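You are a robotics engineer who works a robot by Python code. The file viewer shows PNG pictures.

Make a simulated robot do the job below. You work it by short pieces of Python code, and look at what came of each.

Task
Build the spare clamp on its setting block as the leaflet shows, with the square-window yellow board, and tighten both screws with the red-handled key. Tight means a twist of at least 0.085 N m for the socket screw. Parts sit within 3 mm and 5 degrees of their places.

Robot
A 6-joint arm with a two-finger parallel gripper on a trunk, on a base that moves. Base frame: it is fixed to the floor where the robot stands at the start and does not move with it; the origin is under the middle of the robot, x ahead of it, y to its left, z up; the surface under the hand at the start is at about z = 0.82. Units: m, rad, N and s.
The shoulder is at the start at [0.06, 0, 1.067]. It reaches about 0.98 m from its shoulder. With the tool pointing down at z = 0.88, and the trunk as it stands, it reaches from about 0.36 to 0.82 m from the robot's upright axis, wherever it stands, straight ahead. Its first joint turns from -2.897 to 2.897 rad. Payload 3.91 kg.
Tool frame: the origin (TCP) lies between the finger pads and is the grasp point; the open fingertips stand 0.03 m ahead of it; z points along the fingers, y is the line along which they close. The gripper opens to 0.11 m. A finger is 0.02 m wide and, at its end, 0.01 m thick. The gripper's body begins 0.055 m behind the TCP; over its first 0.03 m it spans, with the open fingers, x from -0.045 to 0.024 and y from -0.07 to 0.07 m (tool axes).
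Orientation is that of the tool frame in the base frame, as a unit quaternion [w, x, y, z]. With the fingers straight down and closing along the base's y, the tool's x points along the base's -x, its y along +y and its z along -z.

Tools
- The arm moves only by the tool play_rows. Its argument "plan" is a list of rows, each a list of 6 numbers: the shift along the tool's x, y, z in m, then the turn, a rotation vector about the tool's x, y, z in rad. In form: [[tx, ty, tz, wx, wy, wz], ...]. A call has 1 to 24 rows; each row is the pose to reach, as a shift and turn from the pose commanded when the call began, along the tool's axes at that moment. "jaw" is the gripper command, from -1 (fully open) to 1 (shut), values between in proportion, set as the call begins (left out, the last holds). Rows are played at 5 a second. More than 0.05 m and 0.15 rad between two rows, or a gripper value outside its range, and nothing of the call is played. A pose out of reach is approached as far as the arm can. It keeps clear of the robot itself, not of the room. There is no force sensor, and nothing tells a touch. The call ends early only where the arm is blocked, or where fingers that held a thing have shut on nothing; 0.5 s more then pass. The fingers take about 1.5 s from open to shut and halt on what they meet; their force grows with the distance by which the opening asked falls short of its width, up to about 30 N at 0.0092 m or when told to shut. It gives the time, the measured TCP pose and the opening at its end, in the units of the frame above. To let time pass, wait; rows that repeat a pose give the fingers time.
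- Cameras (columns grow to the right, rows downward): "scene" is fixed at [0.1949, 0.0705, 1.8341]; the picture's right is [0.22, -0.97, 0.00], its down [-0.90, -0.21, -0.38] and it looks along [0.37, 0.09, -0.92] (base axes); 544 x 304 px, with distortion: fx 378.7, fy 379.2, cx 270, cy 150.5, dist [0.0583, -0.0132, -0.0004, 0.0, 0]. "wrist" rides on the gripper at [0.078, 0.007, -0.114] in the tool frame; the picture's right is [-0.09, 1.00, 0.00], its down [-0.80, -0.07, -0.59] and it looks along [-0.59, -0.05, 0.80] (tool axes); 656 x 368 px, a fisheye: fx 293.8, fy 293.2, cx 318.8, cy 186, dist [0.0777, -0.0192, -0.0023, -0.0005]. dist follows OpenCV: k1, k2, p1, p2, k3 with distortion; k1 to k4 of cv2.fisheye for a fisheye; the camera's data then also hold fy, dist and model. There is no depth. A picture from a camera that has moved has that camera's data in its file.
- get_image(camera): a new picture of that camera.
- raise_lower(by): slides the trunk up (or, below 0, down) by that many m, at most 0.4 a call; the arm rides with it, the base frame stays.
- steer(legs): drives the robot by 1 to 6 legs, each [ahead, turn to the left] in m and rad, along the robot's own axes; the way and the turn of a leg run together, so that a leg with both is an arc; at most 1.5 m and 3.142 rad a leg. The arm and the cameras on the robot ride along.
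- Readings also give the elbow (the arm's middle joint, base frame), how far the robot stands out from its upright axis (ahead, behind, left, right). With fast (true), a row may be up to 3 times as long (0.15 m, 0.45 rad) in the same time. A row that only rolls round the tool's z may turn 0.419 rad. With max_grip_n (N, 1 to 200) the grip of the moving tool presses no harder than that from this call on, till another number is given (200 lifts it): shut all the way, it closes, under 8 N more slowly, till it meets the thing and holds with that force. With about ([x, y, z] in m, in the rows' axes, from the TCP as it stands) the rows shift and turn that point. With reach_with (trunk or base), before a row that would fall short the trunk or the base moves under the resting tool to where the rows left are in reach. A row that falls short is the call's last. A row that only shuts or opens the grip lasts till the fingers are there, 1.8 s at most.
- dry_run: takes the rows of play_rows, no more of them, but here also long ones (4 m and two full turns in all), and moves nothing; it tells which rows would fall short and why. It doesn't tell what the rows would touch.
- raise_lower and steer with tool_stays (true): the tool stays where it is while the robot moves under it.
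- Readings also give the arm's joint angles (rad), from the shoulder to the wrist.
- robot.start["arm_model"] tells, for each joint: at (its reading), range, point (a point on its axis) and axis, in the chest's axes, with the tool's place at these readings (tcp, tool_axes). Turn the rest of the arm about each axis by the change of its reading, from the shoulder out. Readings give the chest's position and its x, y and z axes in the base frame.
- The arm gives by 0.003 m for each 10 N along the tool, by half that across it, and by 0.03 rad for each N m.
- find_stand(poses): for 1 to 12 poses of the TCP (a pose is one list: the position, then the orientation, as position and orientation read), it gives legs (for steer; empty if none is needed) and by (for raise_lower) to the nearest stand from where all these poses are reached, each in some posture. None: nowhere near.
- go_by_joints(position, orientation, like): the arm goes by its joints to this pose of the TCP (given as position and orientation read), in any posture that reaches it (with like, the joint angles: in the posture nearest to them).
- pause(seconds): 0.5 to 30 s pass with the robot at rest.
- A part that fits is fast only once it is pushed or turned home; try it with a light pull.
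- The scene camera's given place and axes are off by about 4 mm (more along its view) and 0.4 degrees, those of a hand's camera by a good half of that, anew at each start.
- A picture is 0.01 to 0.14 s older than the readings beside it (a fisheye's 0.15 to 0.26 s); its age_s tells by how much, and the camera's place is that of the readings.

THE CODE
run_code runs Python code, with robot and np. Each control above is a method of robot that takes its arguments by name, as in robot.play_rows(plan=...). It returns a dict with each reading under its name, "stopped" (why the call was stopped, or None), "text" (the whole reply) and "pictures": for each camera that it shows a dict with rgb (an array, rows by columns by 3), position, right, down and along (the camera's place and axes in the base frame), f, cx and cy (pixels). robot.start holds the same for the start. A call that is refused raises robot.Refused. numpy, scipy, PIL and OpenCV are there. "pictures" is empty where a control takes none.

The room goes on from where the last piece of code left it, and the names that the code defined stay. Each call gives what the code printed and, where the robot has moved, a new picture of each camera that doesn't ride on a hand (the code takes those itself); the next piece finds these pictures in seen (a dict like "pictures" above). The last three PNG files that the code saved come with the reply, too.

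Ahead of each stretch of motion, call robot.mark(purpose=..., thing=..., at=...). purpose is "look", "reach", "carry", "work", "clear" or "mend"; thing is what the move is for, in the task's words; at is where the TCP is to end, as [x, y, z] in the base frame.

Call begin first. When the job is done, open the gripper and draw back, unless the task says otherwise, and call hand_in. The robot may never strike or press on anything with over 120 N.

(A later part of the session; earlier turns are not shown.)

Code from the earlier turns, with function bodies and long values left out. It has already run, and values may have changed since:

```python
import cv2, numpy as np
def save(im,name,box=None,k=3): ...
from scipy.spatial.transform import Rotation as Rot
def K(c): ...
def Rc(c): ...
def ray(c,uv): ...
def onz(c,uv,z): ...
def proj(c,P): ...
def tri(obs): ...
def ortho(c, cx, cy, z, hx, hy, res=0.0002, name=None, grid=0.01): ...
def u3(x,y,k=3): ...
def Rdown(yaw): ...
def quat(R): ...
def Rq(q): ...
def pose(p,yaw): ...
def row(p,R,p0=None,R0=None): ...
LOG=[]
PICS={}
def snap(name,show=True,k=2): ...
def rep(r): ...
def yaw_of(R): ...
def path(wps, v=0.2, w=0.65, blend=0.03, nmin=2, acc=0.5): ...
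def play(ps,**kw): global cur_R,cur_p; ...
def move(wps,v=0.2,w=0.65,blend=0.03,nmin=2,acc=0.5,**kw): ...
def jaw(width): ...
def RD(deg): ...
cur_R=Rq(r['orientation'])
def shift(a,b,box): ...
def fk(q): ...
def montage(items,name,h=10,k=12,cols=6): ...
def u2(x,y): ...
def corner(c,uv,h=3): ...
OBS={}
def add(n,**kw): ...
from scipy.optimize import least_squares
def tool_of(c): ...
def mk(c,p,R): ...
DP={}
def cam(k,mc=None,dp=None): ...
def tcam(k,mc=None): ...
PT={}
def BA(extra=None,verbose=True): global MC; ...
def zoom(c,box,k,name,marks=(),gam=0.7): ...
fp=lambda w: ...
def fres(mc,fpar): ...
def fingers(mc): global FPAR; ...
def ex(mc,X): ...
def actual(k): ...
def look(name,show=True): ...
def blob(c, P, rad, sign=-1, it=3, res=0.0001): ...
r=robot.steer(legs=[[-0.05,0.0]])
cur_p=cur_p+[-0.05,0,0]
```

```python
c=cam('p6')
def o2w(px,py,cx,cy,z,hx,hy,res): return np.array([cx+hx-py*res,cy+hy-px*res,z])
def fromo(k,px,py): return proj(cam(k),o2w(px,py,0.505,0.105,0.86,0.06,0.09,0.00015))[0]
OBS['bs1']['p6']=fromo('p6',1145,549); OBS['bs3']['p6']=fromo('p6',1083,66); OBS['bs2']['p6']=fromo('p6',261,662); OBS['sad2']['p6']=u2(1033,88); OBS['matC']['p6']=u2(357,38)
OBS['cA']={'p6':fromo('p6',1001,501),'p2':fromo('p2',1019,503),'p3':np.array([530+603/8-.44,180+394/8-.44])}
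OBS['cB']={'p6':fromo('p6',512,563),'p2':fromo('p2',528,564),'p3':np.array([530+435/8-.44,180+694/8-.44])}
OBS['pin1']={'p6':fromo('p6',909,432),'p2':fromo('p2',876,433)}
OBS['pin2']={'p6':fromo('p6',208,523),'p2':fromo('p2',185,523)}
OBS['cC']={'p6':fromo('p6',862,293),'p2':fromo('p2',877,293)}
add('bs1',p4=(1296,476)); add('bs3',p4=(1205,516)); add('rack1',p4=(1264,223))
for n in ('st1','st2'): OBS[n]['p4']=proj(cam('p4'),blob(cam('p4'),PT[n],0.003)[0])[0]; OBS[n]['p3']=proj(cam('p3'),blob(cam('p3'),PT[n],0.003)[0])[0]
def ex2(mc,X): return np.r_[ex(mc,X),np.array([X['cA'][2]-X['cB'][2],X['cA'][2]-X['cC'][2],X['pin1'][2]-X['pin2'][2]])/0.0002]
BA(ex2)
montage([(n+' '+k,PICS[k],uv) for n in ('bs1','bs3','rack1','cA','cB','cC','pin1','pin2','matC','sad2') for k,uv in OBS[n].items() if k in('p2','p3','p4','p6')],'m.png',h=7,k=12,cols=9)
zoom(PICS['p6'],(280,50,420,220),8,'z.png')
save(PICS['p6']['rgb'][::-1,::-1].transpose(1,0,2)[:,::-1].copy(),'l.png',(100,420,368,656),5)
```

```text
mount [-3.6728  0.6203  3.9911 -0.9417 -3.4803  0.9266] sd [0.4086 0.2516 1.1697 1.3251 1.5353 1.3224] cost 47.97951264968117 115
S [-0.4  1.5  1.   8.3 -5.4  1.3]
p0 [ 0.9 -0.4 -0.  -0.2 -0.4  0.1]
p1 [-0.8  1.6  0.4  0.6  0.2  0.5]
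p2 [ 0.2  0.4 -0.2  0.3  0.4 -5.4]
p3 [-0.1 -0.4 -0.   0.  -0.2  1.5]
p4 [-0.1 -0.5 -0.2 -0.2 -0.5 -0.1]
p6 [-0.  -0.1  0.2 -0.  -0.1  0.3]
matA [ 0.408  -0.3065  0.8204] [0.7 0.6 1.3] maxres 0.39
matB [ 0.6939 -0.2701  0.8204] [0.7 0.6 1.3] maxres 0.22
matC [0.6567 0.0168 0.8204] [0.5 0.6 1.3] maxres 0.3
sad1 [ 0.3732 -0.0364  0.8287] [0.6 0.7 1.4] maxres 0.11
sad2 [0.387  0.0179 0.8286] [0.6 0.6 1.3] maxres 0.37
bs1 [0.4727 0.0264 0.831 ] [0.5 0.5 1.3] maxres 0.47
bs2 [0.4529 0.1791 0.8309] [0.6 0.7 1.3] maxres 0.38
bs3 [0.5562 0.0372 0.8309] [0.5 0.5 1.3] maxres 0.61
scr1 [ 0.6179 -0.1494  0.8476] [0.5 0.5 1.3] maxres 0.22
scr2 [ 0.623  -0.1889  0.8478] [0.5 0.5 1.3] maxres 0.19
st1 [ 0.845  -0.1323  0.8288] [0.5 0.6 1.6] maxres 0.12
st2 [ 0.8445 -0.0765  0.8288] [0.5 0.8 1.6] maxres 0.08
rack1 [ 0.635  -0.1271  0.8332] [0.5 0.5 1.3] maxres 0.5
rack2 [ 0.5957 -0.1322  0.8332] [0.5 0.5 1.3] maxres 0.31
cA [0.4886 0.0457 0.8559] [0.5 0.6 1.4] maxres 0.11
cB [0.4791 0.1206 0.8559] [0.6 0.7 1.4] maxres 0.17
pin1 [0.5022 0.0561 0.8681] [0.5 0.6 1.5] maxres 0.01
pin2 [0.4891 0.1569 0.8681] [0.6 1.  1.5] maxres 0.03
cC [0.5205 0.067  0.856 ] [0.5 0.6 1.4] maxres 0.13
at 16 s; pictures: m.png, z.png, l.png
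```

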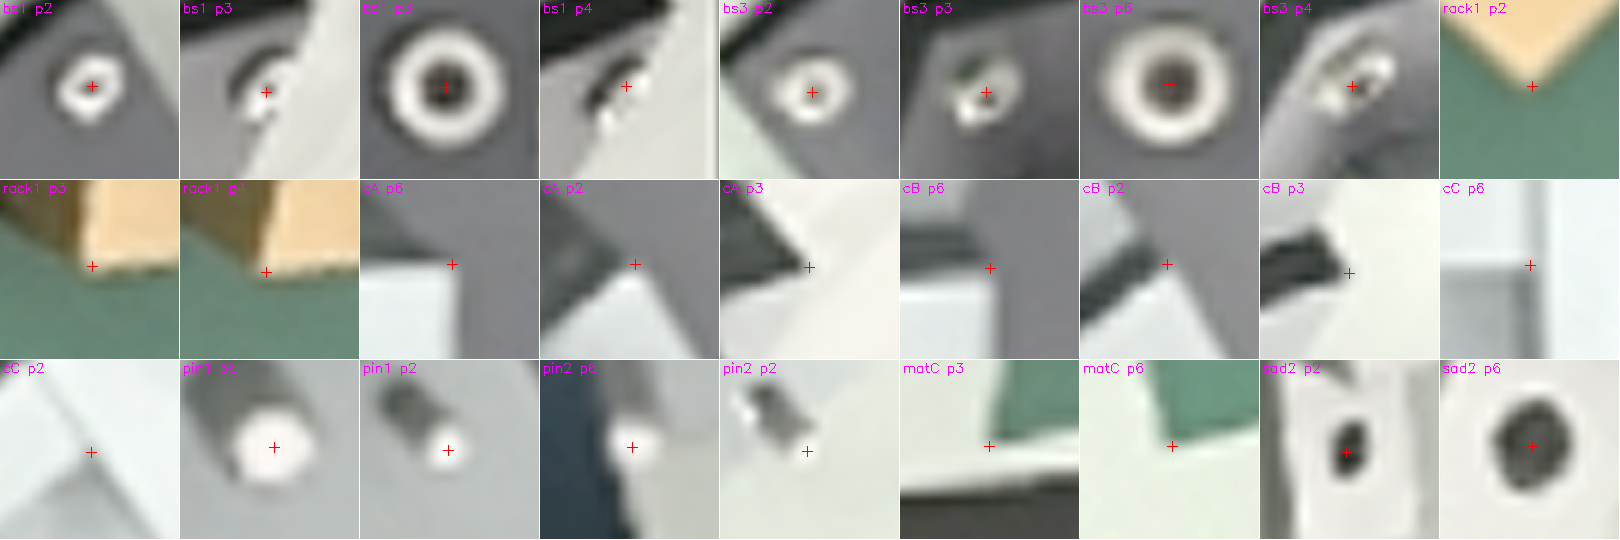

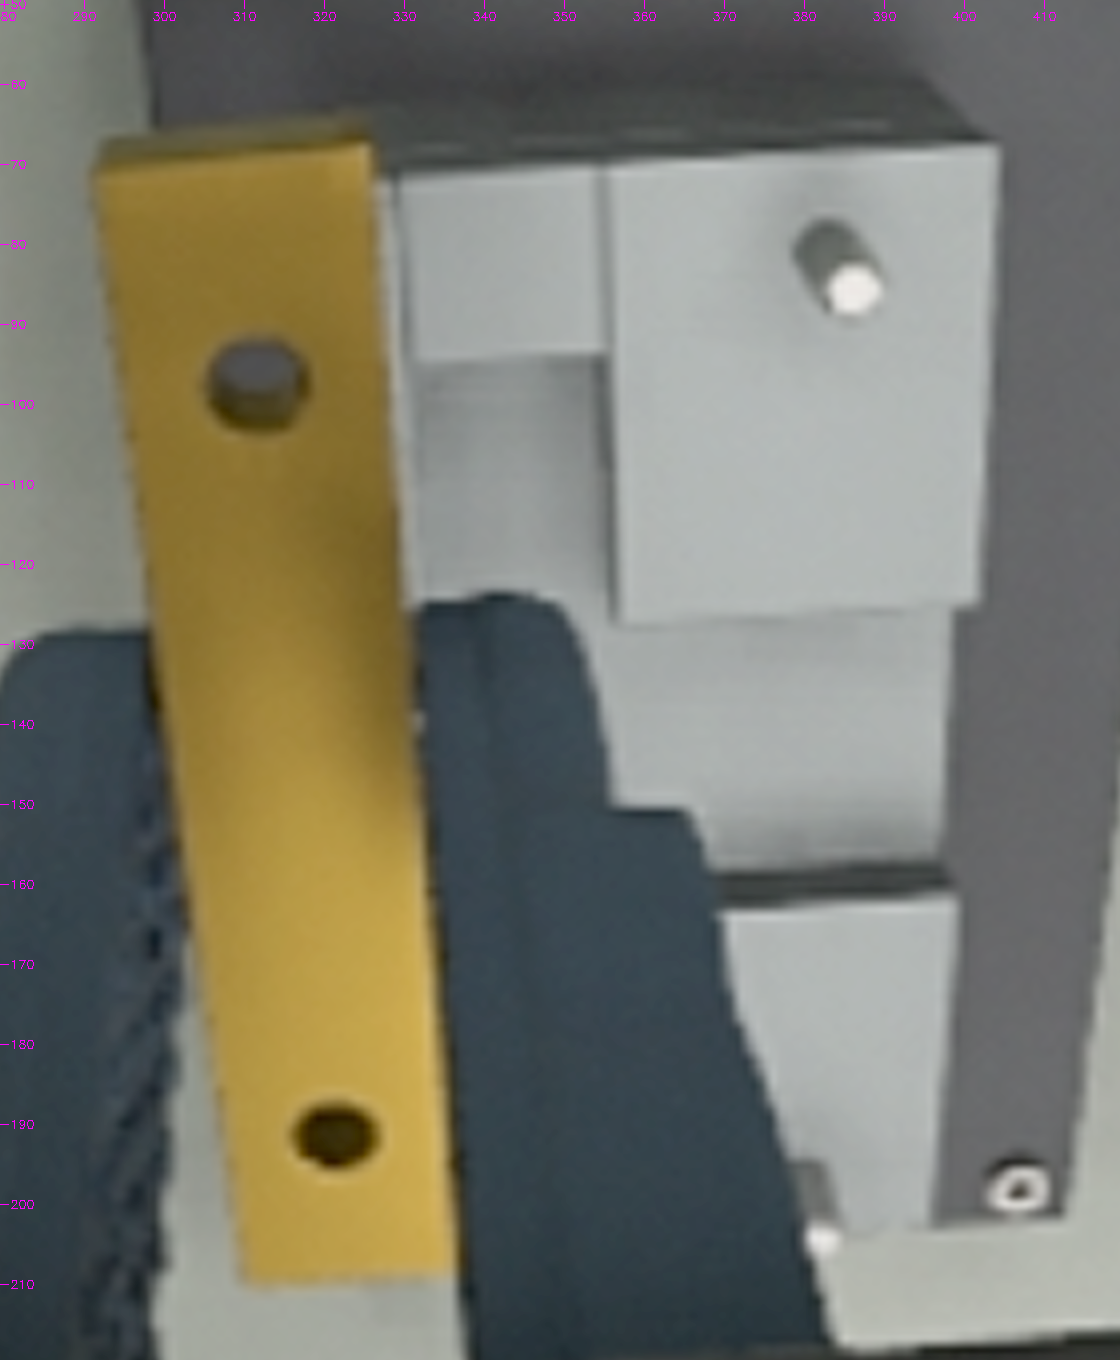

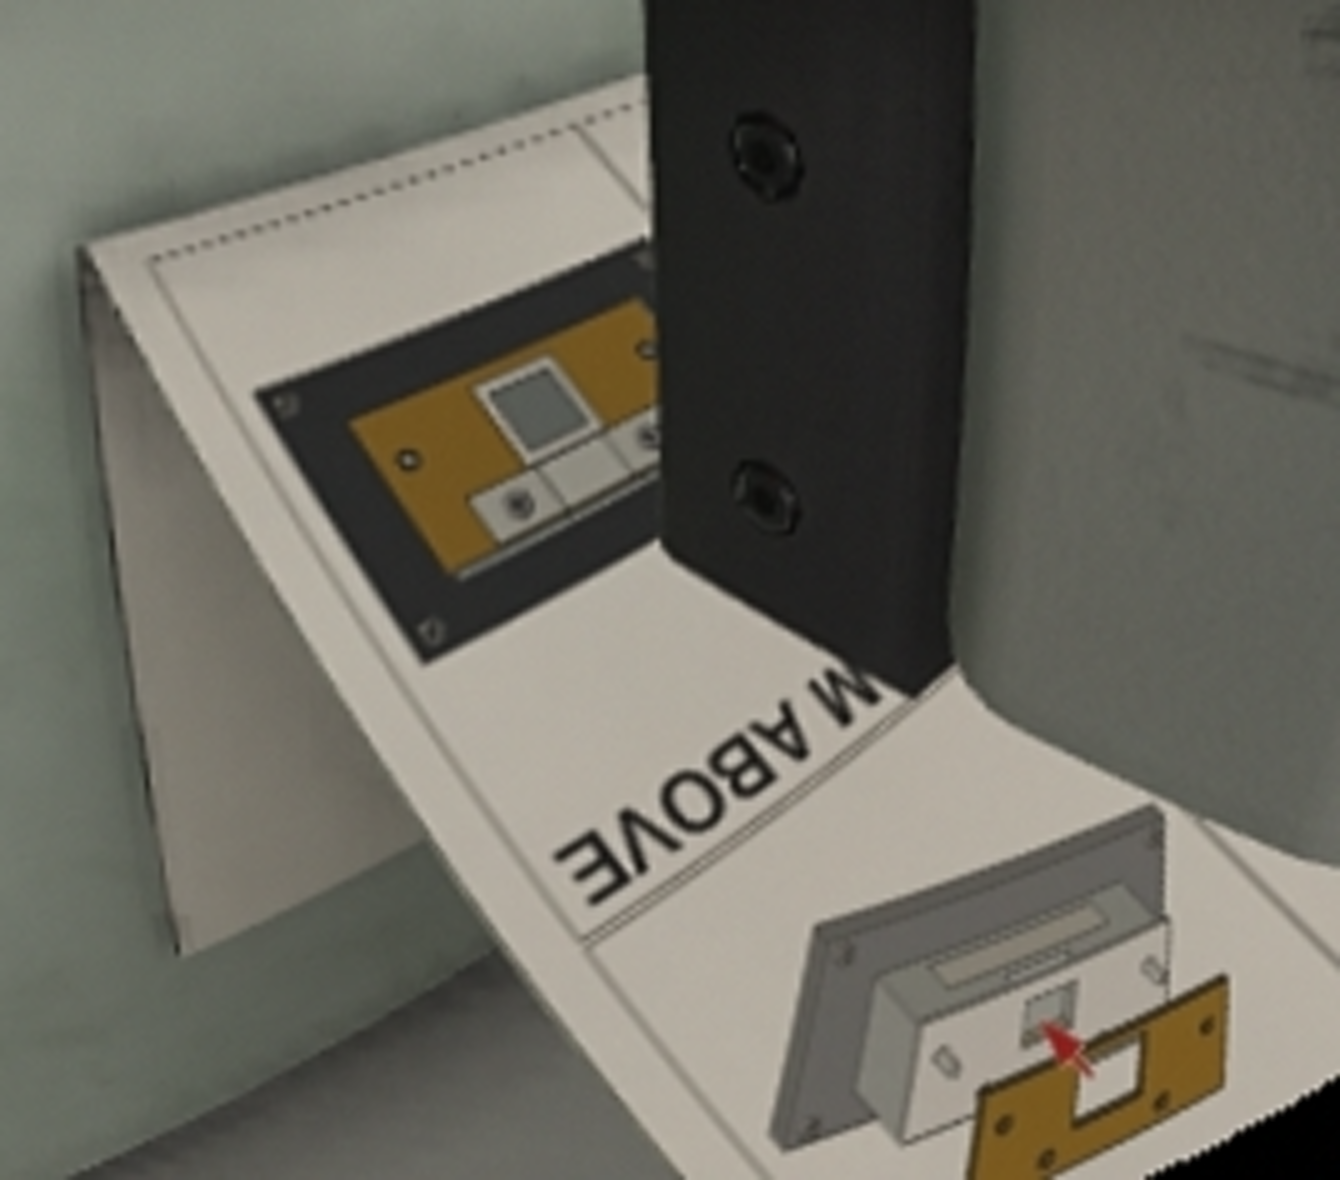

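```python
def setblock():
    global BO,BY,BR
    BO=(PT['pin1']+PT['pin2'])/2; BO[2]=0; d=PT['bs2']-PT['bs1']; d2=PT['pin2']-PT['pin1']
    a1,a2=np.degrees(np.arctan2(-d[0],d[1])),np.degrees(np.arctan2(-d2[0],d2[1])); BY=(a1+a2)/2; BR=Rot.from_euler('z',BY,degrees=True).as_matrix(); print(BO,a1,a2,np.linalg.norm(d2))
setblock()
def bcam(k):
    c=cam(k); return mk(c,BR.T@(c['position']-BO),BR.T@Rc(c))
def b2w(p): return BO+BR@np.array(p,float)
def w2b(p): return BR.T@(np.array(p)-BO)
HF=RD(90)   # hand frame: like the base axes when the hand is at yaw 90, origin TCP
def hcam(k):
    c=tcam(k); return mk(c,HF@c['position'],HF@Rc(c))
ortho(bcam('p6'),0.012,0,0.856,0.04,0.07,0.0001,'o.png',0.005)
ortho(bcam('p2'),0.012,0,0.856,0.04,0.07,0.0001,'o2.png',0.005)
for z in (-0.0225,-0.0235): print([blob(hcam('p6'),(0,s*0.028,z),0.003) for s in (-1,1)])
ortho(hcam('p6'),0,0,-0.023,0.02,0.06,0.0001,'o3.png',0.005)
```

```text
[0.4957 0.1065 0.    ] 7.422175198320446 7.415503654165034 0.10164352752566429
[(array([-0.0003, -0.0277, -0.0225]), np.float64(0.006462511602322142)), (array([-0.0001,  0.028 , -0.0225]), np.float64(0.006011682832275293))]
[(array([-0.0003, -0.0273, -0.0235]), np.float64(0.006511512840886684)), (array([-0.    ,  0.0287, -0.0235]), np.float64(0.006060945646262604))]
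at 16 s; pictures: o.png, o2.png, o3.png
```

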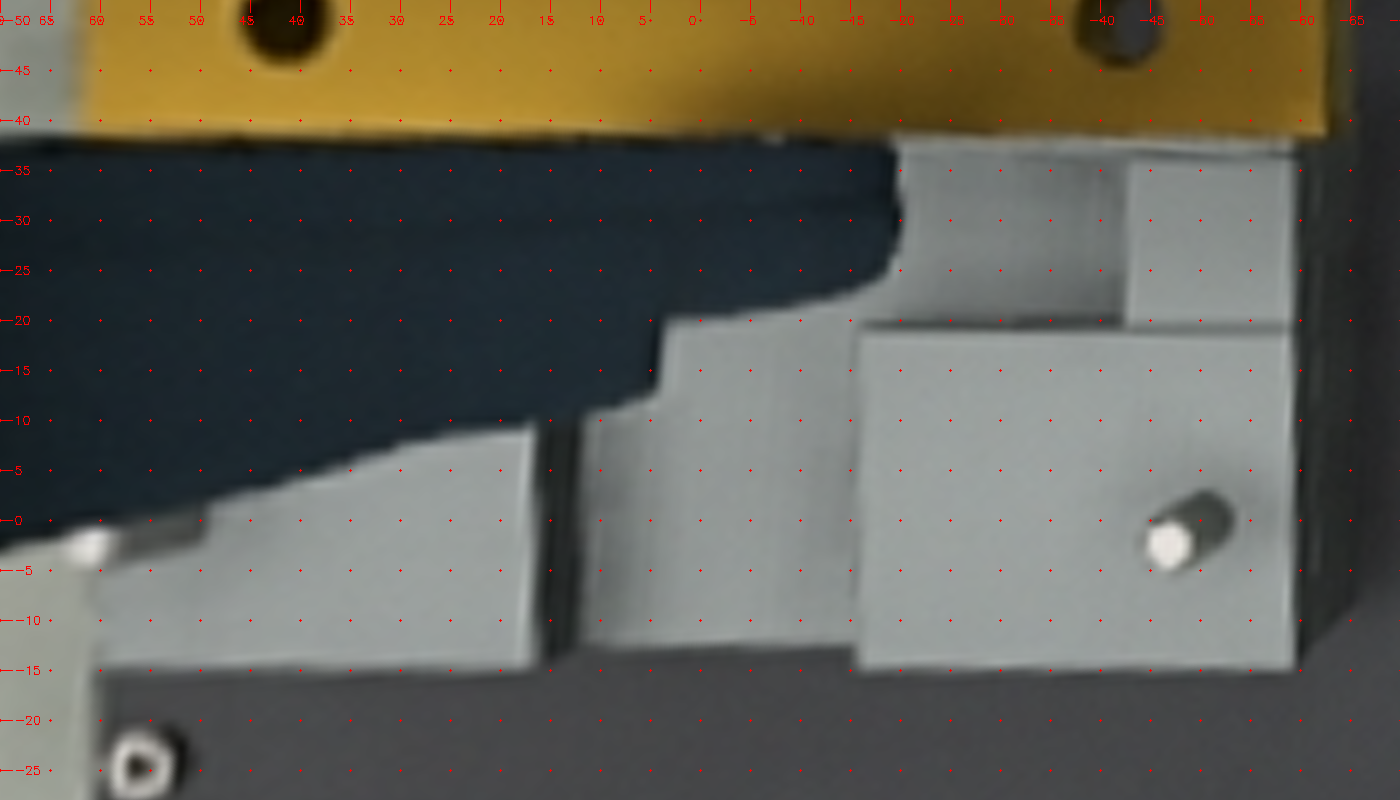

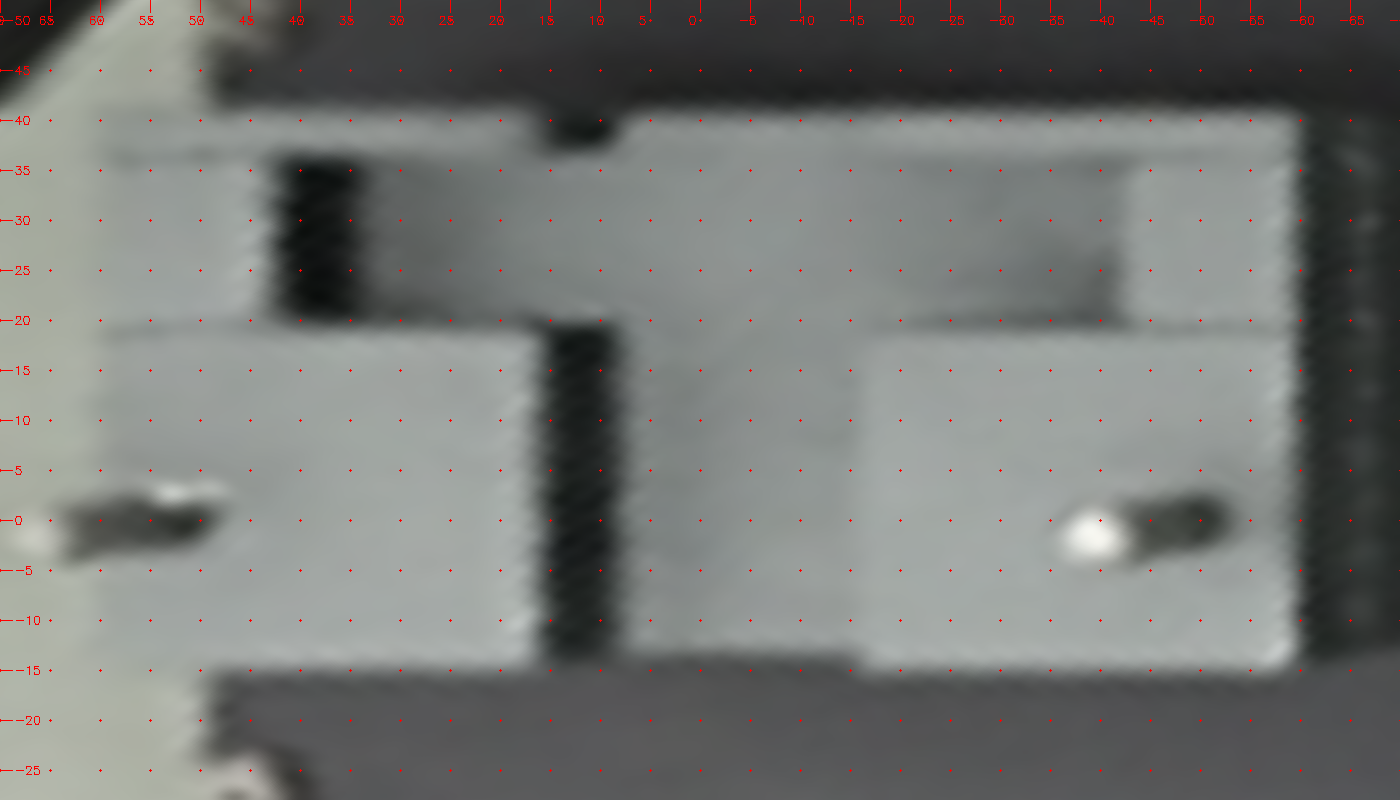

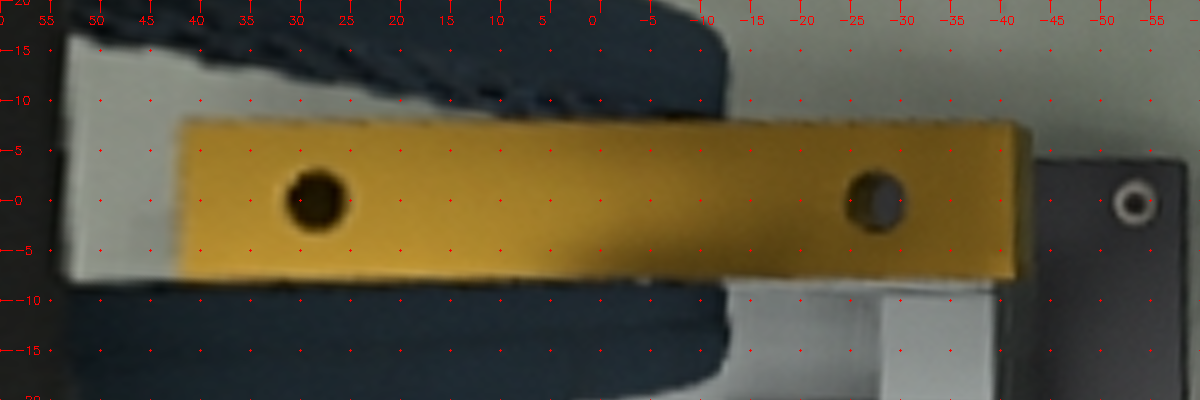

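```python
from scipy.ndimage import gaussian_filter1d, map_coordinates
def edge(c,axis,val,lo,hi,z,h=0.002,sign=0,ch=None):
    # edge at coordinate[axis]=val, running lo..hi along the other axis
    t=np.arange(-h,h+1e-9,0.00005); s=np.linspace(lo,hi,40); T,Sg=np.meshgrid(t+val,s,indexing='ij')
    P=np.stack([T,Sg,np.full_like(T,z)] if axis==0 else [Sg,T,np.full_like(T,z)],-1).reshape(-1,3); uv=proj(c,P)
    g=c['rgb'].astype(float); g=g.mean(2) if ch is None else g@np.array(ch,float)
    pr=map_coordinates(g,[uv[:,1],uv[:,0]],order=3).reshape(T.shape).mean(1)
    d=gaussian_filter1d(pr,4,order=1,mode='nearest'); d=np.abs(d) if sign==0 else d*sign
    return round((val+t[np.argmax(d)])*1000,2)
def blockedges(k):
    c=bcam(k); z=0.856
    print(k,'front',edge(c,0,-0.015,-0.057,-0.04,z,sign=1),edge(c,0,-0.015,-0.035,-0.018,z,sign=1),edge(c,0,-0.015,0.02,0.04,z,sign=1),'end',edge(c,1,-0.0595,-0.012,0.015,z,sign=1),'chan',edge(c,1,0.016,-0.013,-0.005,z,sign=1),'back',edge(c,0,0.041,-0.057,-0.045,z,sign=-1),'pin',blob(c,(0,-0.0508,0.8681),0.002,1)[0]*1000)
blockedges('p6')
off=np.array([0.0014,0.0007,0]); yoff=-0.22
tg=b2w((0.028,-0.0006,0.890))-off
move([(tg+[0.002,-0.003,0.02],RD(90+BY-yoff)),(tg,RD(90+BY-yoff))],v=0.08)
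look('p7',False); blockedges('p7')
print(w2b(actual('p7')[0]),np.degrees(yaw_of(actual('p7')[1]))-90-BY)
ortho(bcam('p7'),0.012,0,0.856,0.04,0.07,0.0001,'o.png',0.005);
```

```text
p6 front -14.85 -14.75 -14.95 end -59.3 chan 16.85 back 39.15 pin [ -0.0421 -50.7252 868.1   ]
t 17.7 stop None pos [0.5244, 0.1105, 0.889] cmd [0.5221 0.1088 0.89  ] roterr [ 0.0028  0.0002 -0.0073] w 0.0154 j [-0.232, 0.56, 0.0, 2.011, 0.002, 0.569, -1.466] chest [0.0006, -0.0007, 1.0681]
t 18.2 stop None pos [0.5243, 0.1104, 0.8886] cmd [0.5221 0.1088 0.89  ] roterr [ 0.0028  0.0002 -0.0073] w 0.0154 j [-0.232, 0.56, 0.0, 2.012, 0.002, 0.569, -1.466] chest [0.0007, -0.0006, 1.0681]
p7 cam-tool minus cmd [ 3.5004 -0.1709 -1.5277] [ 1.0362 -2.739  -7.508 ] fk [    1.0034     0.8236 -1067.2127] [ 1.2463 -0.4739 -7.9555]
p7 front -14.15 -14.05 -13.95 end -60.1 chan 15.5 back 41.45 pin [  0.6704 -51.5192 868.1   ]
[ 0.03   -0.0017  0.8885] -0.2101242386494837
at 18 s; pictures: scene, o.png
```

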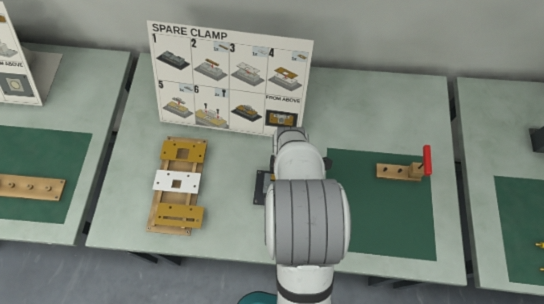

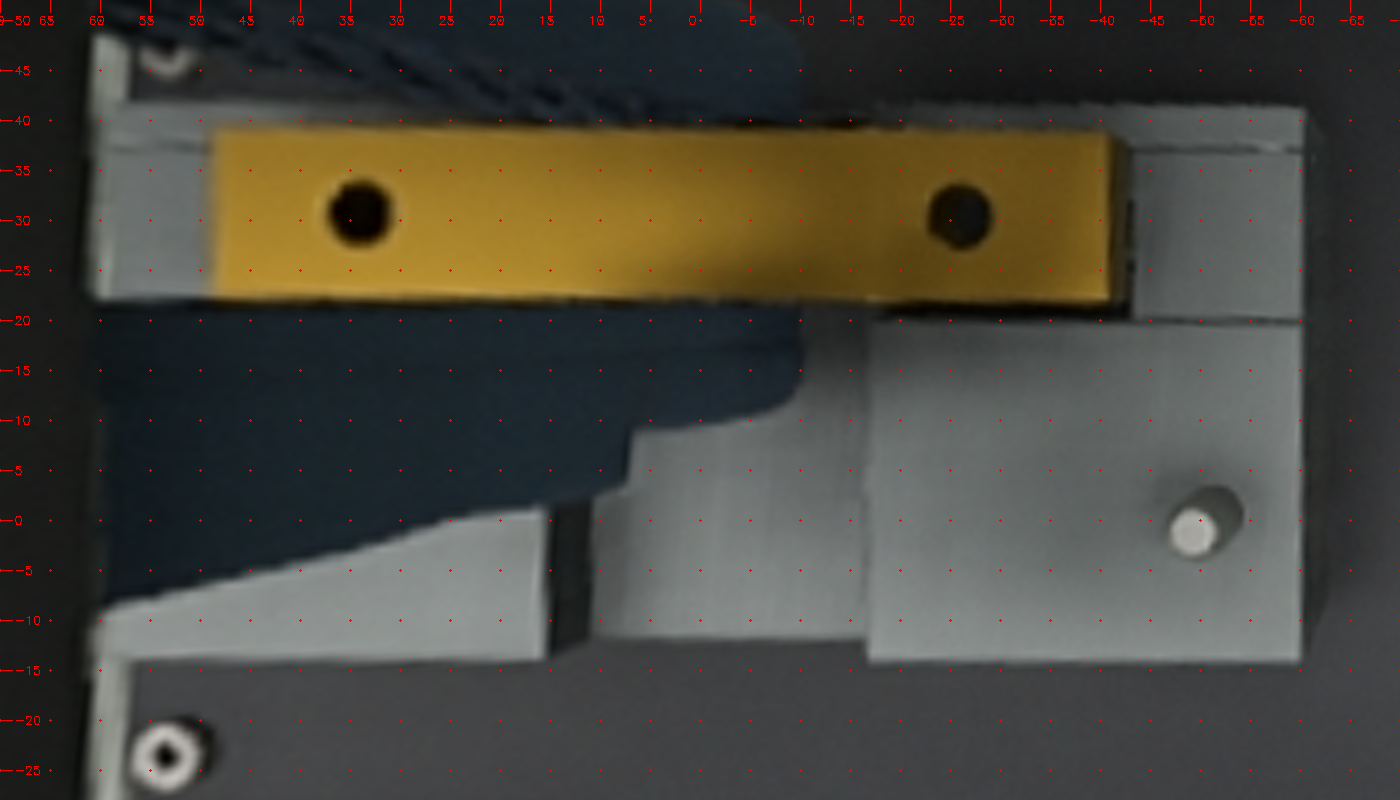

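```python
def Rz(deg): return Rot.from_euler('z',deg,degrees=True).as_matrix()
def nudge(du,dv,dz,dyaw=0,n=2,**kw):
    p0,R0=cur_p.copy(),cur_R.copy(); d=BR@np.array([du,dv,dz])/1000
    return play([(p0+d*s,Rz(dyaw*s)@R0) for s in np.arange(1,n+1)/n],**kw)
nudge(-1.35,0.45,0,0.25)
look('p8',False); blockedges('p8')
print(w2b(actual('p8')[0]),np.degrees(yaw_of(actual('p8')[1]))-90-BY)
ortho(bcam('p8'),0.012,0,0.856,0.04,0.07,0.0001,'o.png',0.005);
```

```text
t 18.9 stop None pos [0.5218, 0.1113, 0.8881] cmd [0.5207 0.1091 0.89  ] roterr [ 0.003  -0.0026 -0.0032] w 0.0154 j [-0.234, 0.557, 0.0, 2.018, 0.002, 0.565, -1.473] chest [0.0006, -0.0007, 1.0681]
t 19.4 stop None pos [0.5218, 0.1114, 0.888] cmd [0.5207 0.1091 0.89  ] roterr [ 0.0028  0.0002 -0.0032] w 0.0154 j [-0.236, 0.559, 0.0, 2.018, 0.002, 0.565, -1.473] chest [0.0007, -0.0006, 1.0681]
p8 cam-tool minus cmd [ 1.4863  1.2306 -1.6518] [ 1.9398 -0.8908 -2.8903] fk [    0.0304     1.9386 -1068.1222] [ 1.0049  0.4975 -1.3243]
p8 front -15.6 -15.55 -15.35 end -58.8 chan 16.7 back 39.95 pin [ -0.7624 -50.212  868.1   ]
[0.0268 0.0004 0.8883] 0.3044565504554564
at 19 s; pictures: scene, o.png
```

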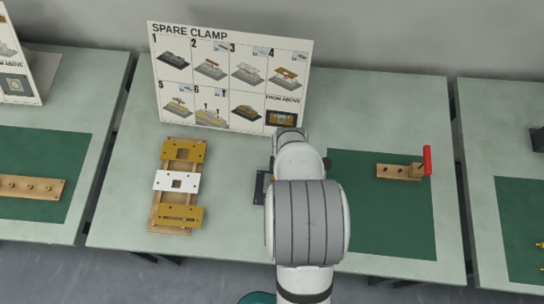

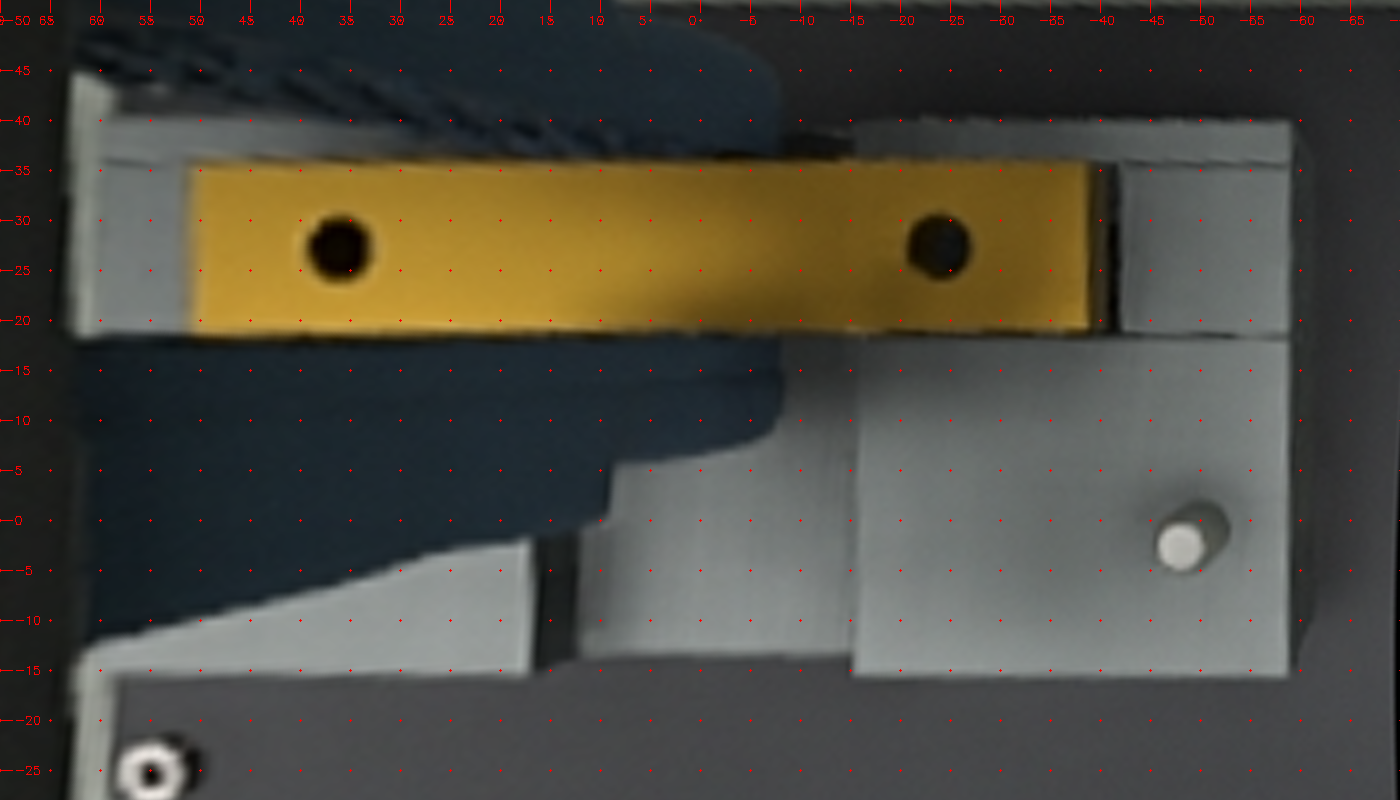

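```python
p0=cur_p+BR@np.array([0.0003,-0.00025,0]); R0=Rz(-0.1)@cur_R
play([(p0-[0,0,d],R0) for d in (0.0005,0.002,0.004,0.0065,0.0085,0.009)])
look('p9',False); blockedges('p9')
print(w2b(actual('p9')[0]),np.degrees(yaw_of(actual('p9')[1]))-90-BY)
print([blob(hcam('p9'),(0,s*0.028,-0.0235),0.003) for s in (-1,1)])
ortho(bcam('p9'),0.012,0,0.856,0.04,0.07,0.0001,'o.png',0.005);
```

```text
t 20.7 stop None pos [0.5228, 0.11, 0.8805] cmd [0.521  0.1089 0.881 ] roterr [ 0.0028  0.0002 -0.0015] w 0.0154 j [-0.234, 0.574, 0.0, 2.018, 0.002, 0.548, -1.473] chest [0.0007, -0.0006, 1.0681]
t 21.2 stop None pos [0.5227, 0.1099, 0.8805] cmd [0.521  0.1089 0.881 ] roterr [ 0.0028  0.0002 -0.0015] w 0.0154 j [-0.234, 0.574, 0.0, 2.018, 0.002, 0.548, -1.473] chest [0.0006, -0.0006, 1.0681]
p9 cam-tool minus cmd [ 1.5591  0.4647 -0.7724] [ 0.4247 -1.4861 -0.3136] fk [    0.6596     1.3946 -1066.2361] [ 1.4416 -1.4566 -1.5977]
p9 front -15.5 -15.5 -15.4 end -59.8 chan 15.75 back 40.1 pin [ -0.7503 -51.2532 868.1   ]
[ 0.0271 -0.0007  0.8802] 0.3520412204032093
[(array([-0.0002, -0.0273, -0.0235]), np.float64(0.0063387147533170065)), (array([-0.    ,  0.0288, -0.0235]), np.float64(0.005986770896692581))]
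at 21 s; pictures: scene, o.png
```

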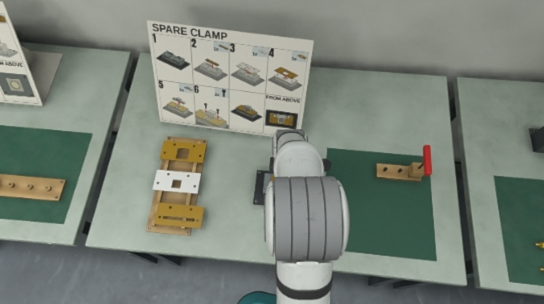

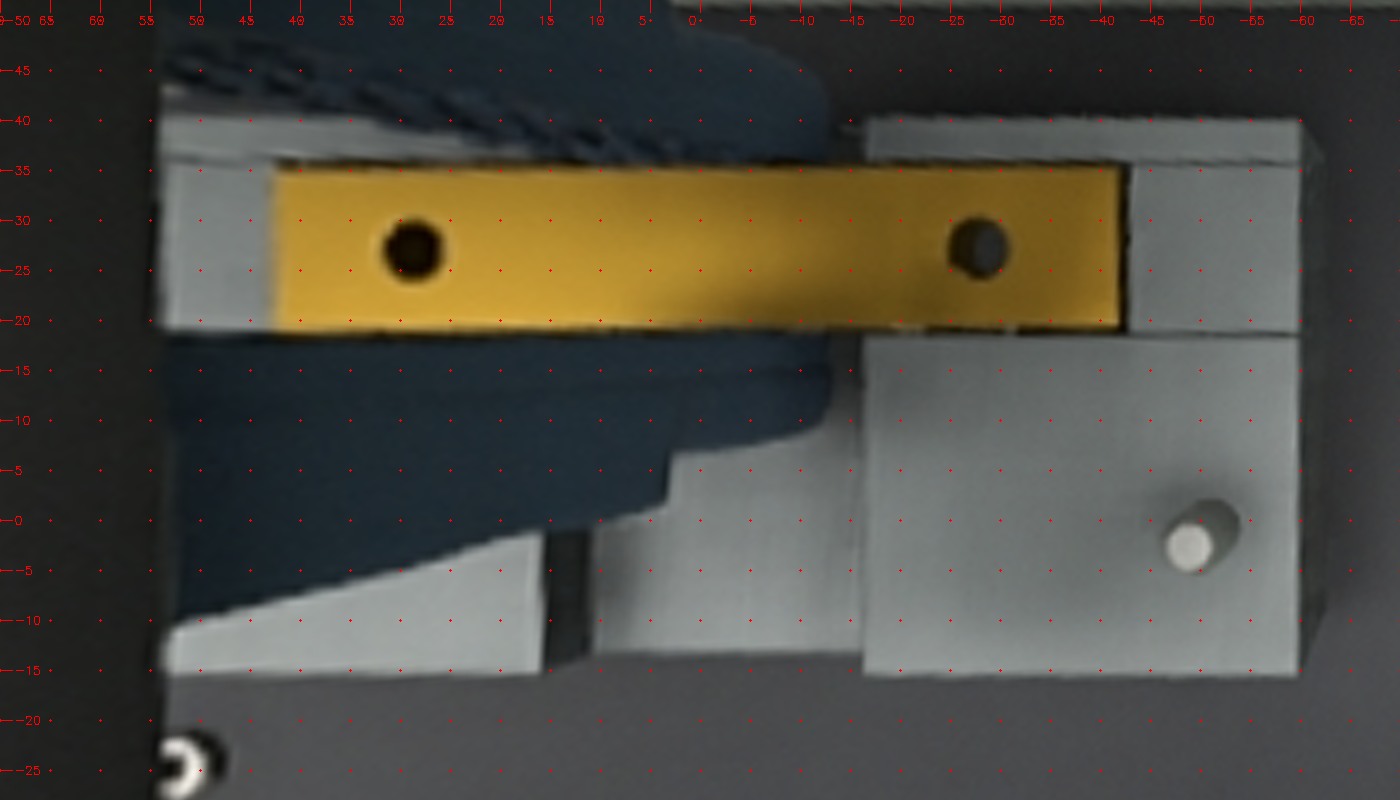

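```python
cS=cam('S')
for n,a,b in [('wp1',(584,559),(1113,461)),('ws1',(565,527),(1088,474)),('wp2',(473,549),(1105,511)),('ws2',(505,522),(1091,488))]:
    print(n,onz(cS,u3(*a),0.85))
wc=(onz(cS,u3(584,559),0.85)+onz(cS,u3(473,549),0.85))/2+BR@[0.013,0,0]; print(wc)
robot.mark(purpose='clear',thing='brass nut strip',at=[0.518,0.118,0.94])
play([(cur_p,cur_R)],jaw=jaw(0.028))
move([(cur_p+[0,0,0.025],cur_R),((0.516,0.122,0.94),cur_R)],v=0.12)
look('p10',False); blockedges('p10')
print([blob(bcam('p10'),(0.028,s*0.028,0.856),0.003) for s in (-1,1)])
ortho(bcam('p10'),0.012,0,0.856,0.04,0.07,0.0001,'o.png',0.005);
robot.mark(purpose='reach',thing='white board',at=[float(wc[0]),float(wc[1]),0.875])
move([((wc[0],wc[1],0.94),RD(90+BY))],jaw=jaw(0.076))
look('p11');
```

```text
wp1 [0.4517 0.3488 0.85  ]
ws1 [0.4771 0.3749 0.85  ]
wp2 [0.4387 0.4494 0.85  ]
ws2 [0.4696 0.4298 0.85  ]
[0.4581 0.4008 0.85  ]
t 22.0 stop None pos [0.523, 0.11, 0.8803] cmd [0.521  0.1089 0.881 ] roterr [ 0.0028  0.0002 -0.0015] w 0.0285 j [-0.234, 0.576, 0.0, 2.018, 0.002, 0.548, -1.473] chest [0.0006, -0.0006, 1.0682]
t 23.6 stop None pos [0.5177, 0.1242, 0.9387] cmd [0.516 0.122 0.94 ] roterr [ 0.      0.     -0.0015] w 0.0285 j [-0.265, 0.459, 0.0, 2.002, 0.002, 0.679, -1.442] chest [0.0006, -0.0007, 1.0681]
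t 24.1 stop None pos [0.5175, 0.1243, 0.9388] cmd [0.516 0.122 0.94 ] roterr [ 0.0028  0.0002 -0.0015] w 0.0285 j [-0.265, 0.459, 0.0, 2.002, 0.002, 0.679, -1.442] chest [0.0006, -0.0006, 1.0681]
p10 cam-tool minus cmd [ 2.4081  2.2455 -1.0718] [ 2.9365 -0.3741 -2.1996] fk [    0.948      2.2987 -1066.7621] [ 1.6998 -1.3525 -1.4302]
p10 front -14.6 -14.55 -14.35 end -61.5 chan 17.55 back 40.85 pin [  0.1672 -49.7182 868.1   ]
[(array([ 0.0282, -0.0267,  0.856 ]), np.float64(0.006296886220585369)), (array([0.0281, 0.0291, 0.856 ]), np.float64(0.005977755669218074))]
t 26.6 stop None pos [0.4578, 0.4025, 0.9382] cmd [0.4581 0.4008 0.94  ] roterr [-0.0056 -0.0004 -0.0035] w 0.0756 j [-0.792, 0.635, 0.0, 1.677, -0.005, 0.831, -0.901] chest [0.0005, -0.0007, 1.0682]
t 27.1 stop None pos [0.4584, 0.4035, 0.9378] cmd [0.4581 0.4008 0.94  ] roterr [-0.0056 -0.0004 -0.0035] w 0.0756 j [-0.792, 0.637, 0.0, 1.676, -0.003, 0.831, -0.902] chest [0.0006, -0.0006, 1.0681]
p11 cam-tool minus cmd [ 0.3379  3.3455 -1.4188] [-2.739  -1.8457 -5.463 ] fk [   -0.2694     1.7815 -1067.9787] [-3.1789  0.0092 -4.3715]
at 27 s; pictures: scene, o.png, p11.png
```

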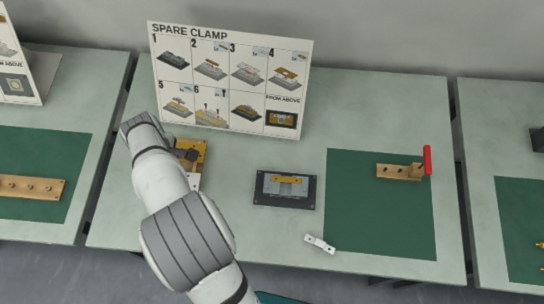

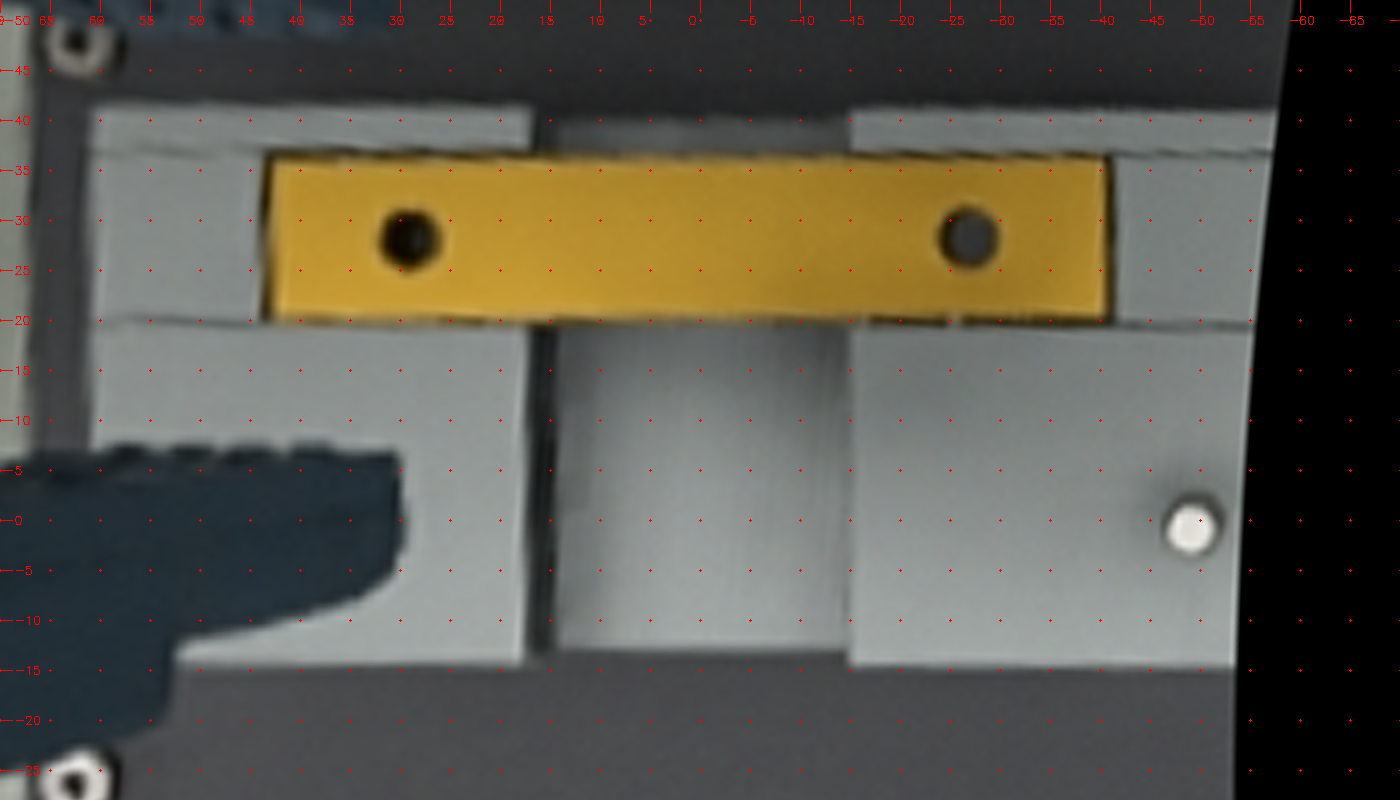

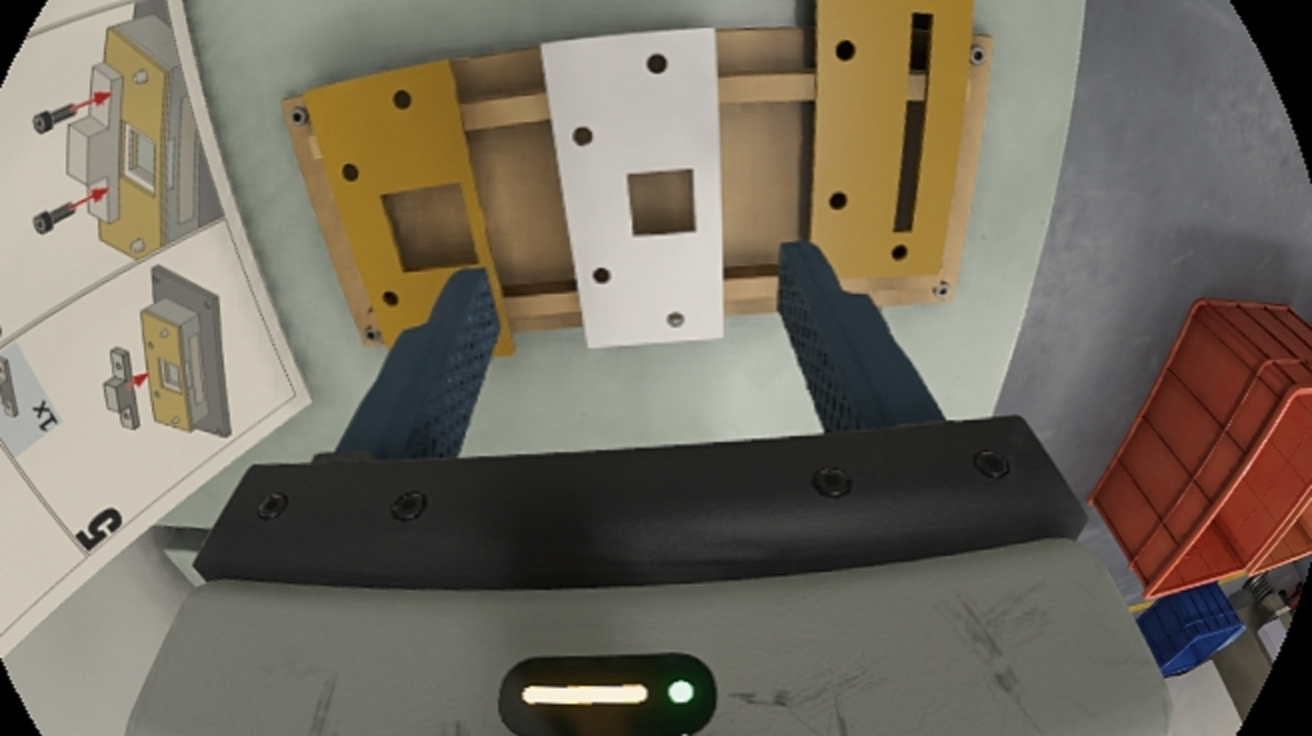

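```python
HOLES=np.array([(0,-0.0508,0),(0,0.0508,0),(0.028,-0.028,0),(0.028,0.028,0)])
def circ(c,P,rad,sign=0,it=2,h=0.0012,angs=None,ch=None):
    # circle fit on the plane z=P[2] from radial edges (sign +1: brighter outside)
    P=np.array(P,float); a=np.radians(np.arange(0,360,10) if angs is None else angs)
    g=c['rgb'].astype(float); g=g.mean(2) if ch is None else g@np.array(ch,float)
    for i in range(it):
        t=rad+np.arange(-h,h+1e-9,0.00004); T,A=np.meshgrid(t,a,indexing='ij')
        uv=proj(c,np.stack([P[0]+T*np.cos(A),P[1]+T*np.sin(A),np.full_like(T,P[2])],-1).reshape(-1,3))
        pr=map_coordinates(g,[uv[:,1],uv[:,0]],order=3).reshape(T.shape); d=gaussian_filter1d(pr,4,axis=0,order=1,mode='nearest'); d=np.abs(d) if sign==0 else d*sign
        r=t[d.argmax(0)]; x=P[0]+r*np.cos(a); y=P[1]+r*np.sin(a)
        s=least_squares(lambda q:(np.hypot(x-q[0],y-q[1])-q[2])*1e4,[P[0],P[1],rad],loss='cauchy',x_scale=1e-3); P[:2]=s.x[:2]; rad=s.x[2]
    return P,2*rad
def fitpat(c,uvs,pat,z0,tilt=False):
    uvs=np.array(uvs); Q=onz(c,uvs,z0); x0=np.r_[Q.mean(0)-pat.mean(0),0,0,0]
    f=lambda x:np.r_[(proj(c,x[:3]+pat@Rot.from_rotvec(x[3:]).as_matrix().T)-uvs).ravel(),x[3:5]*(3 if tilt else 1e3)]
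    s=least_squares(f,x0,x_scale=1e-3); return s.x[:3],np.degrees(s.x[3:]),np.round(s.fun[:-2],2)
c=cam('p11')
def holesuv(c,pts,z,rad=0.0033):
    out=[]
    for p in pts:
        P,d=circ(c,onz(c,p,z),rad,1); print(P,round(d*1000,2)); out.append(proj(c,P)[0])
    return out
uw=holesuv(c,[u2(657,63),u2(676,319),u2(583,136),u2(602,275)],0.845); WB=fitpat(c,uw,HOLES,0.845); print(WB)
uy=holesuv(c,[u2(402,99),u2(391,298),u2(350,172)],0.845); YB=fitpat(c,[uy[0],uy[2],uy[1]],HOLES[[0,2,3]],0.845); print(YB)
for uv,a,b in zip(uw,[(584,559),(473,549),(565,527),(505,522)],[(1113,461),(1105,511),(1088,474),(1091,488)]): print(tri([(c,uv),(cS,np.array(u3(*a)))]))
ortho(c,0.47,0.40,WB[0][2],0.13,0.09,0.0002,'o.png');
```

```text
[0.4531 0.3542 0.845 ] 6.45
[0.4407 0.4532 0.845 ] 7.0
[0.4775 0.3799 0.845 ] 6.69
[0.4707 0.434  0.845 ] 6.4
(array([0.4466, 0.4052, 0.8407]), array([0.0001, 0.0002, 7.0907]), array([ 0.06,  0.03, -0.  , -0.24, -0.03, -0.09, -0.04,  0.29]))
[0.5407 0.3654 0.845 ] 6.74
[0.5584 0.4457 0.845 ] 6.66
[0.5652 0.3913 0.845 ] 6.73
(array([0.5358, 0.4166, 0.8413]), array([ 0.    , -0.0001,  7.1842]), array([ 0.  ,  0.13, -0.08, -0.19,  0.08,  0.06]))
(array([0.4537, 0.3534, 0.8392]), [array([-1.14, -2.29]), array([-0.65,  0.13])])
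(array([0.4404, 0.452 , 0.8456]), [array([ 0.6 , -0.98]), array([-0.25, -0.26])])
(array([0.4779, 0.378 , 0.8457]), [array([-0.7 , -2.45]), array([-0.67, -0.01])])
(array([0.47  , 0.4303, 0.8507]), [array([ 0.57, -0.94]), array([-0.22, -0.24])])
at 27 s; pictures: o.png
```

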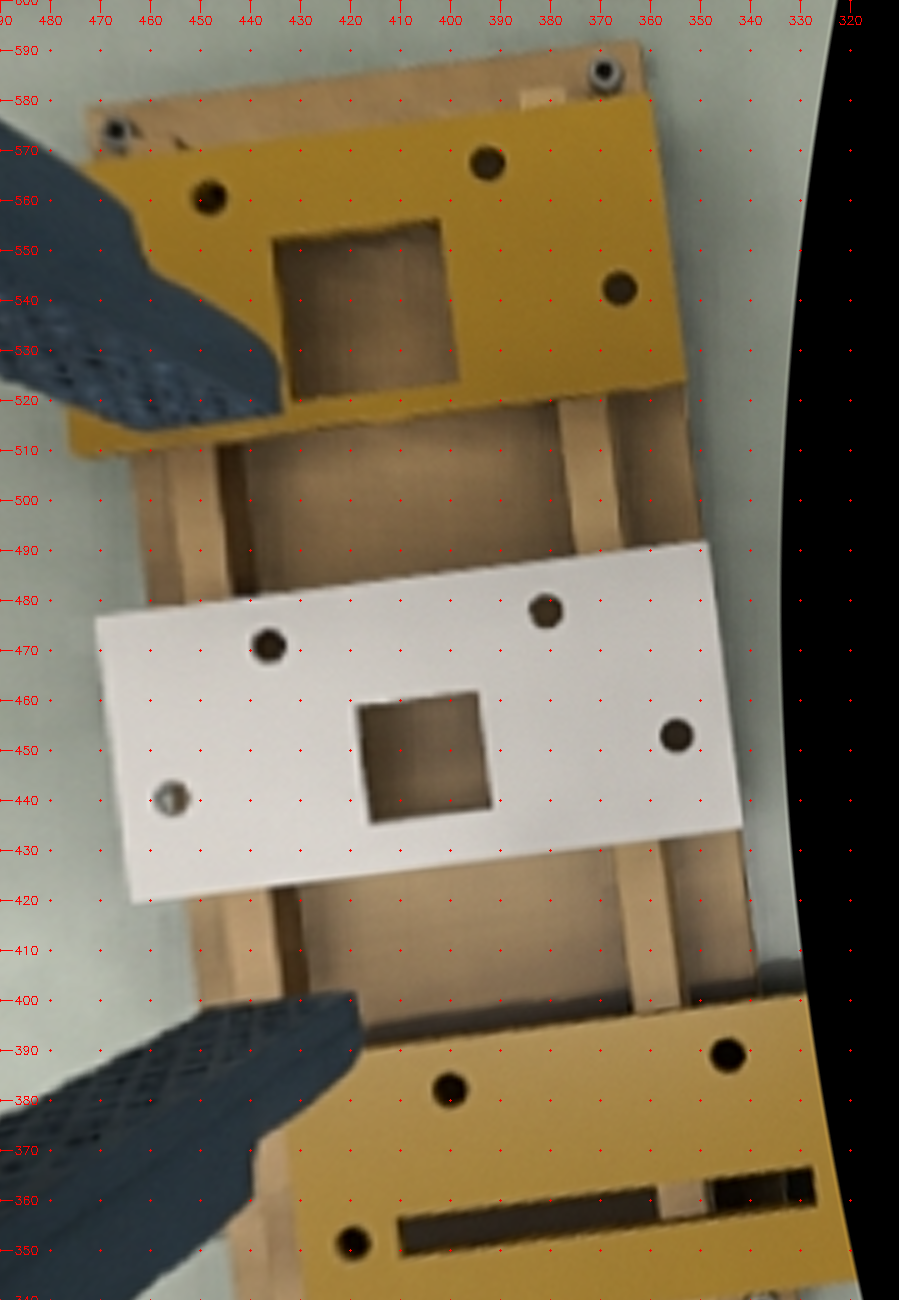

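```python
def offs(k):
    p,R=actual(k); return p-PICS[k]['cmd_p'], np.degrees(yaw_of(R)-yaw_of(PICS[k]['cmd_R']))
o,oy=offs('p11')
g=WB[0]+Rz(WB[1][2])@[0.0117,0.003,0]; g[2]=0.8655
move([(g-o+[0,0,0.025],RD(90+WB[1][2])),(g-o,RD(90+WB[1][2]))],v=0.08,jaw=jaw(0.072))
look('p12')
hc=hcam('p12')
def board_in_hand(k,z0,c0=(-0.0117,-0.003),tilt=False):
    hc=hcam(k); uv=[]
    for h in HOLES:
        P,_=blob(hc,(h[0]+c0[0],h[1]+c0[1],z0),0.0034,it=2) ; P,d=circ(hc,P,0.0034,1); uv.append(proj(hc,P)[0])
    montage([('',hc,u) for u in uv],'m.png',h=12,k=10,cols=4)
    return fitpat(hc,uv,HOLES,z0,tilt)
print(board_in_hand('p12',-0.0245))
```

```text
t 29.0 stop None pos [0.4596, 0.4088, 0.8658] cmd [0.4575 0.4063 0.8669] roterr [-0.0041 -0.0017 -0.0062] w 0.0718 j [-0.799, 0.763, 0.0, 1.679, -0.005, 0.703, -0.885] chest [0.0006, -0.0006, 1.0682]
t 29.5 stop None pos [0.4595, 0.4088, 0.8658] cmd [0.4575 0.4063 0.8669] roterr [-0.0041 -0.0017 -0.0062] w 0.0718 j [-0.799, 0.763, 0.0, 1.679, -0.005, 0.703, -0.885] chest [0.0006, -0.0006, 1.0681]
p12 cam-tool minus cmd [ 2.3846  2.2718 -1.0101] [-3.7155 -0.7874 -6.1616] fk [    0.5441     1.9219 -1067.5035] [-4.6078 -0.0614 -6.8674]
(array([-0.0126, -0.0029, -0.0251]), array([0.0005, 0.0001, 0.5133]), array([ 0.16,  0.04,  0.06, -0.1 , -0.21,  0.04, -0.  , -0.01]))
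at 30 s; pictures: scene, p12.png, m.png
```

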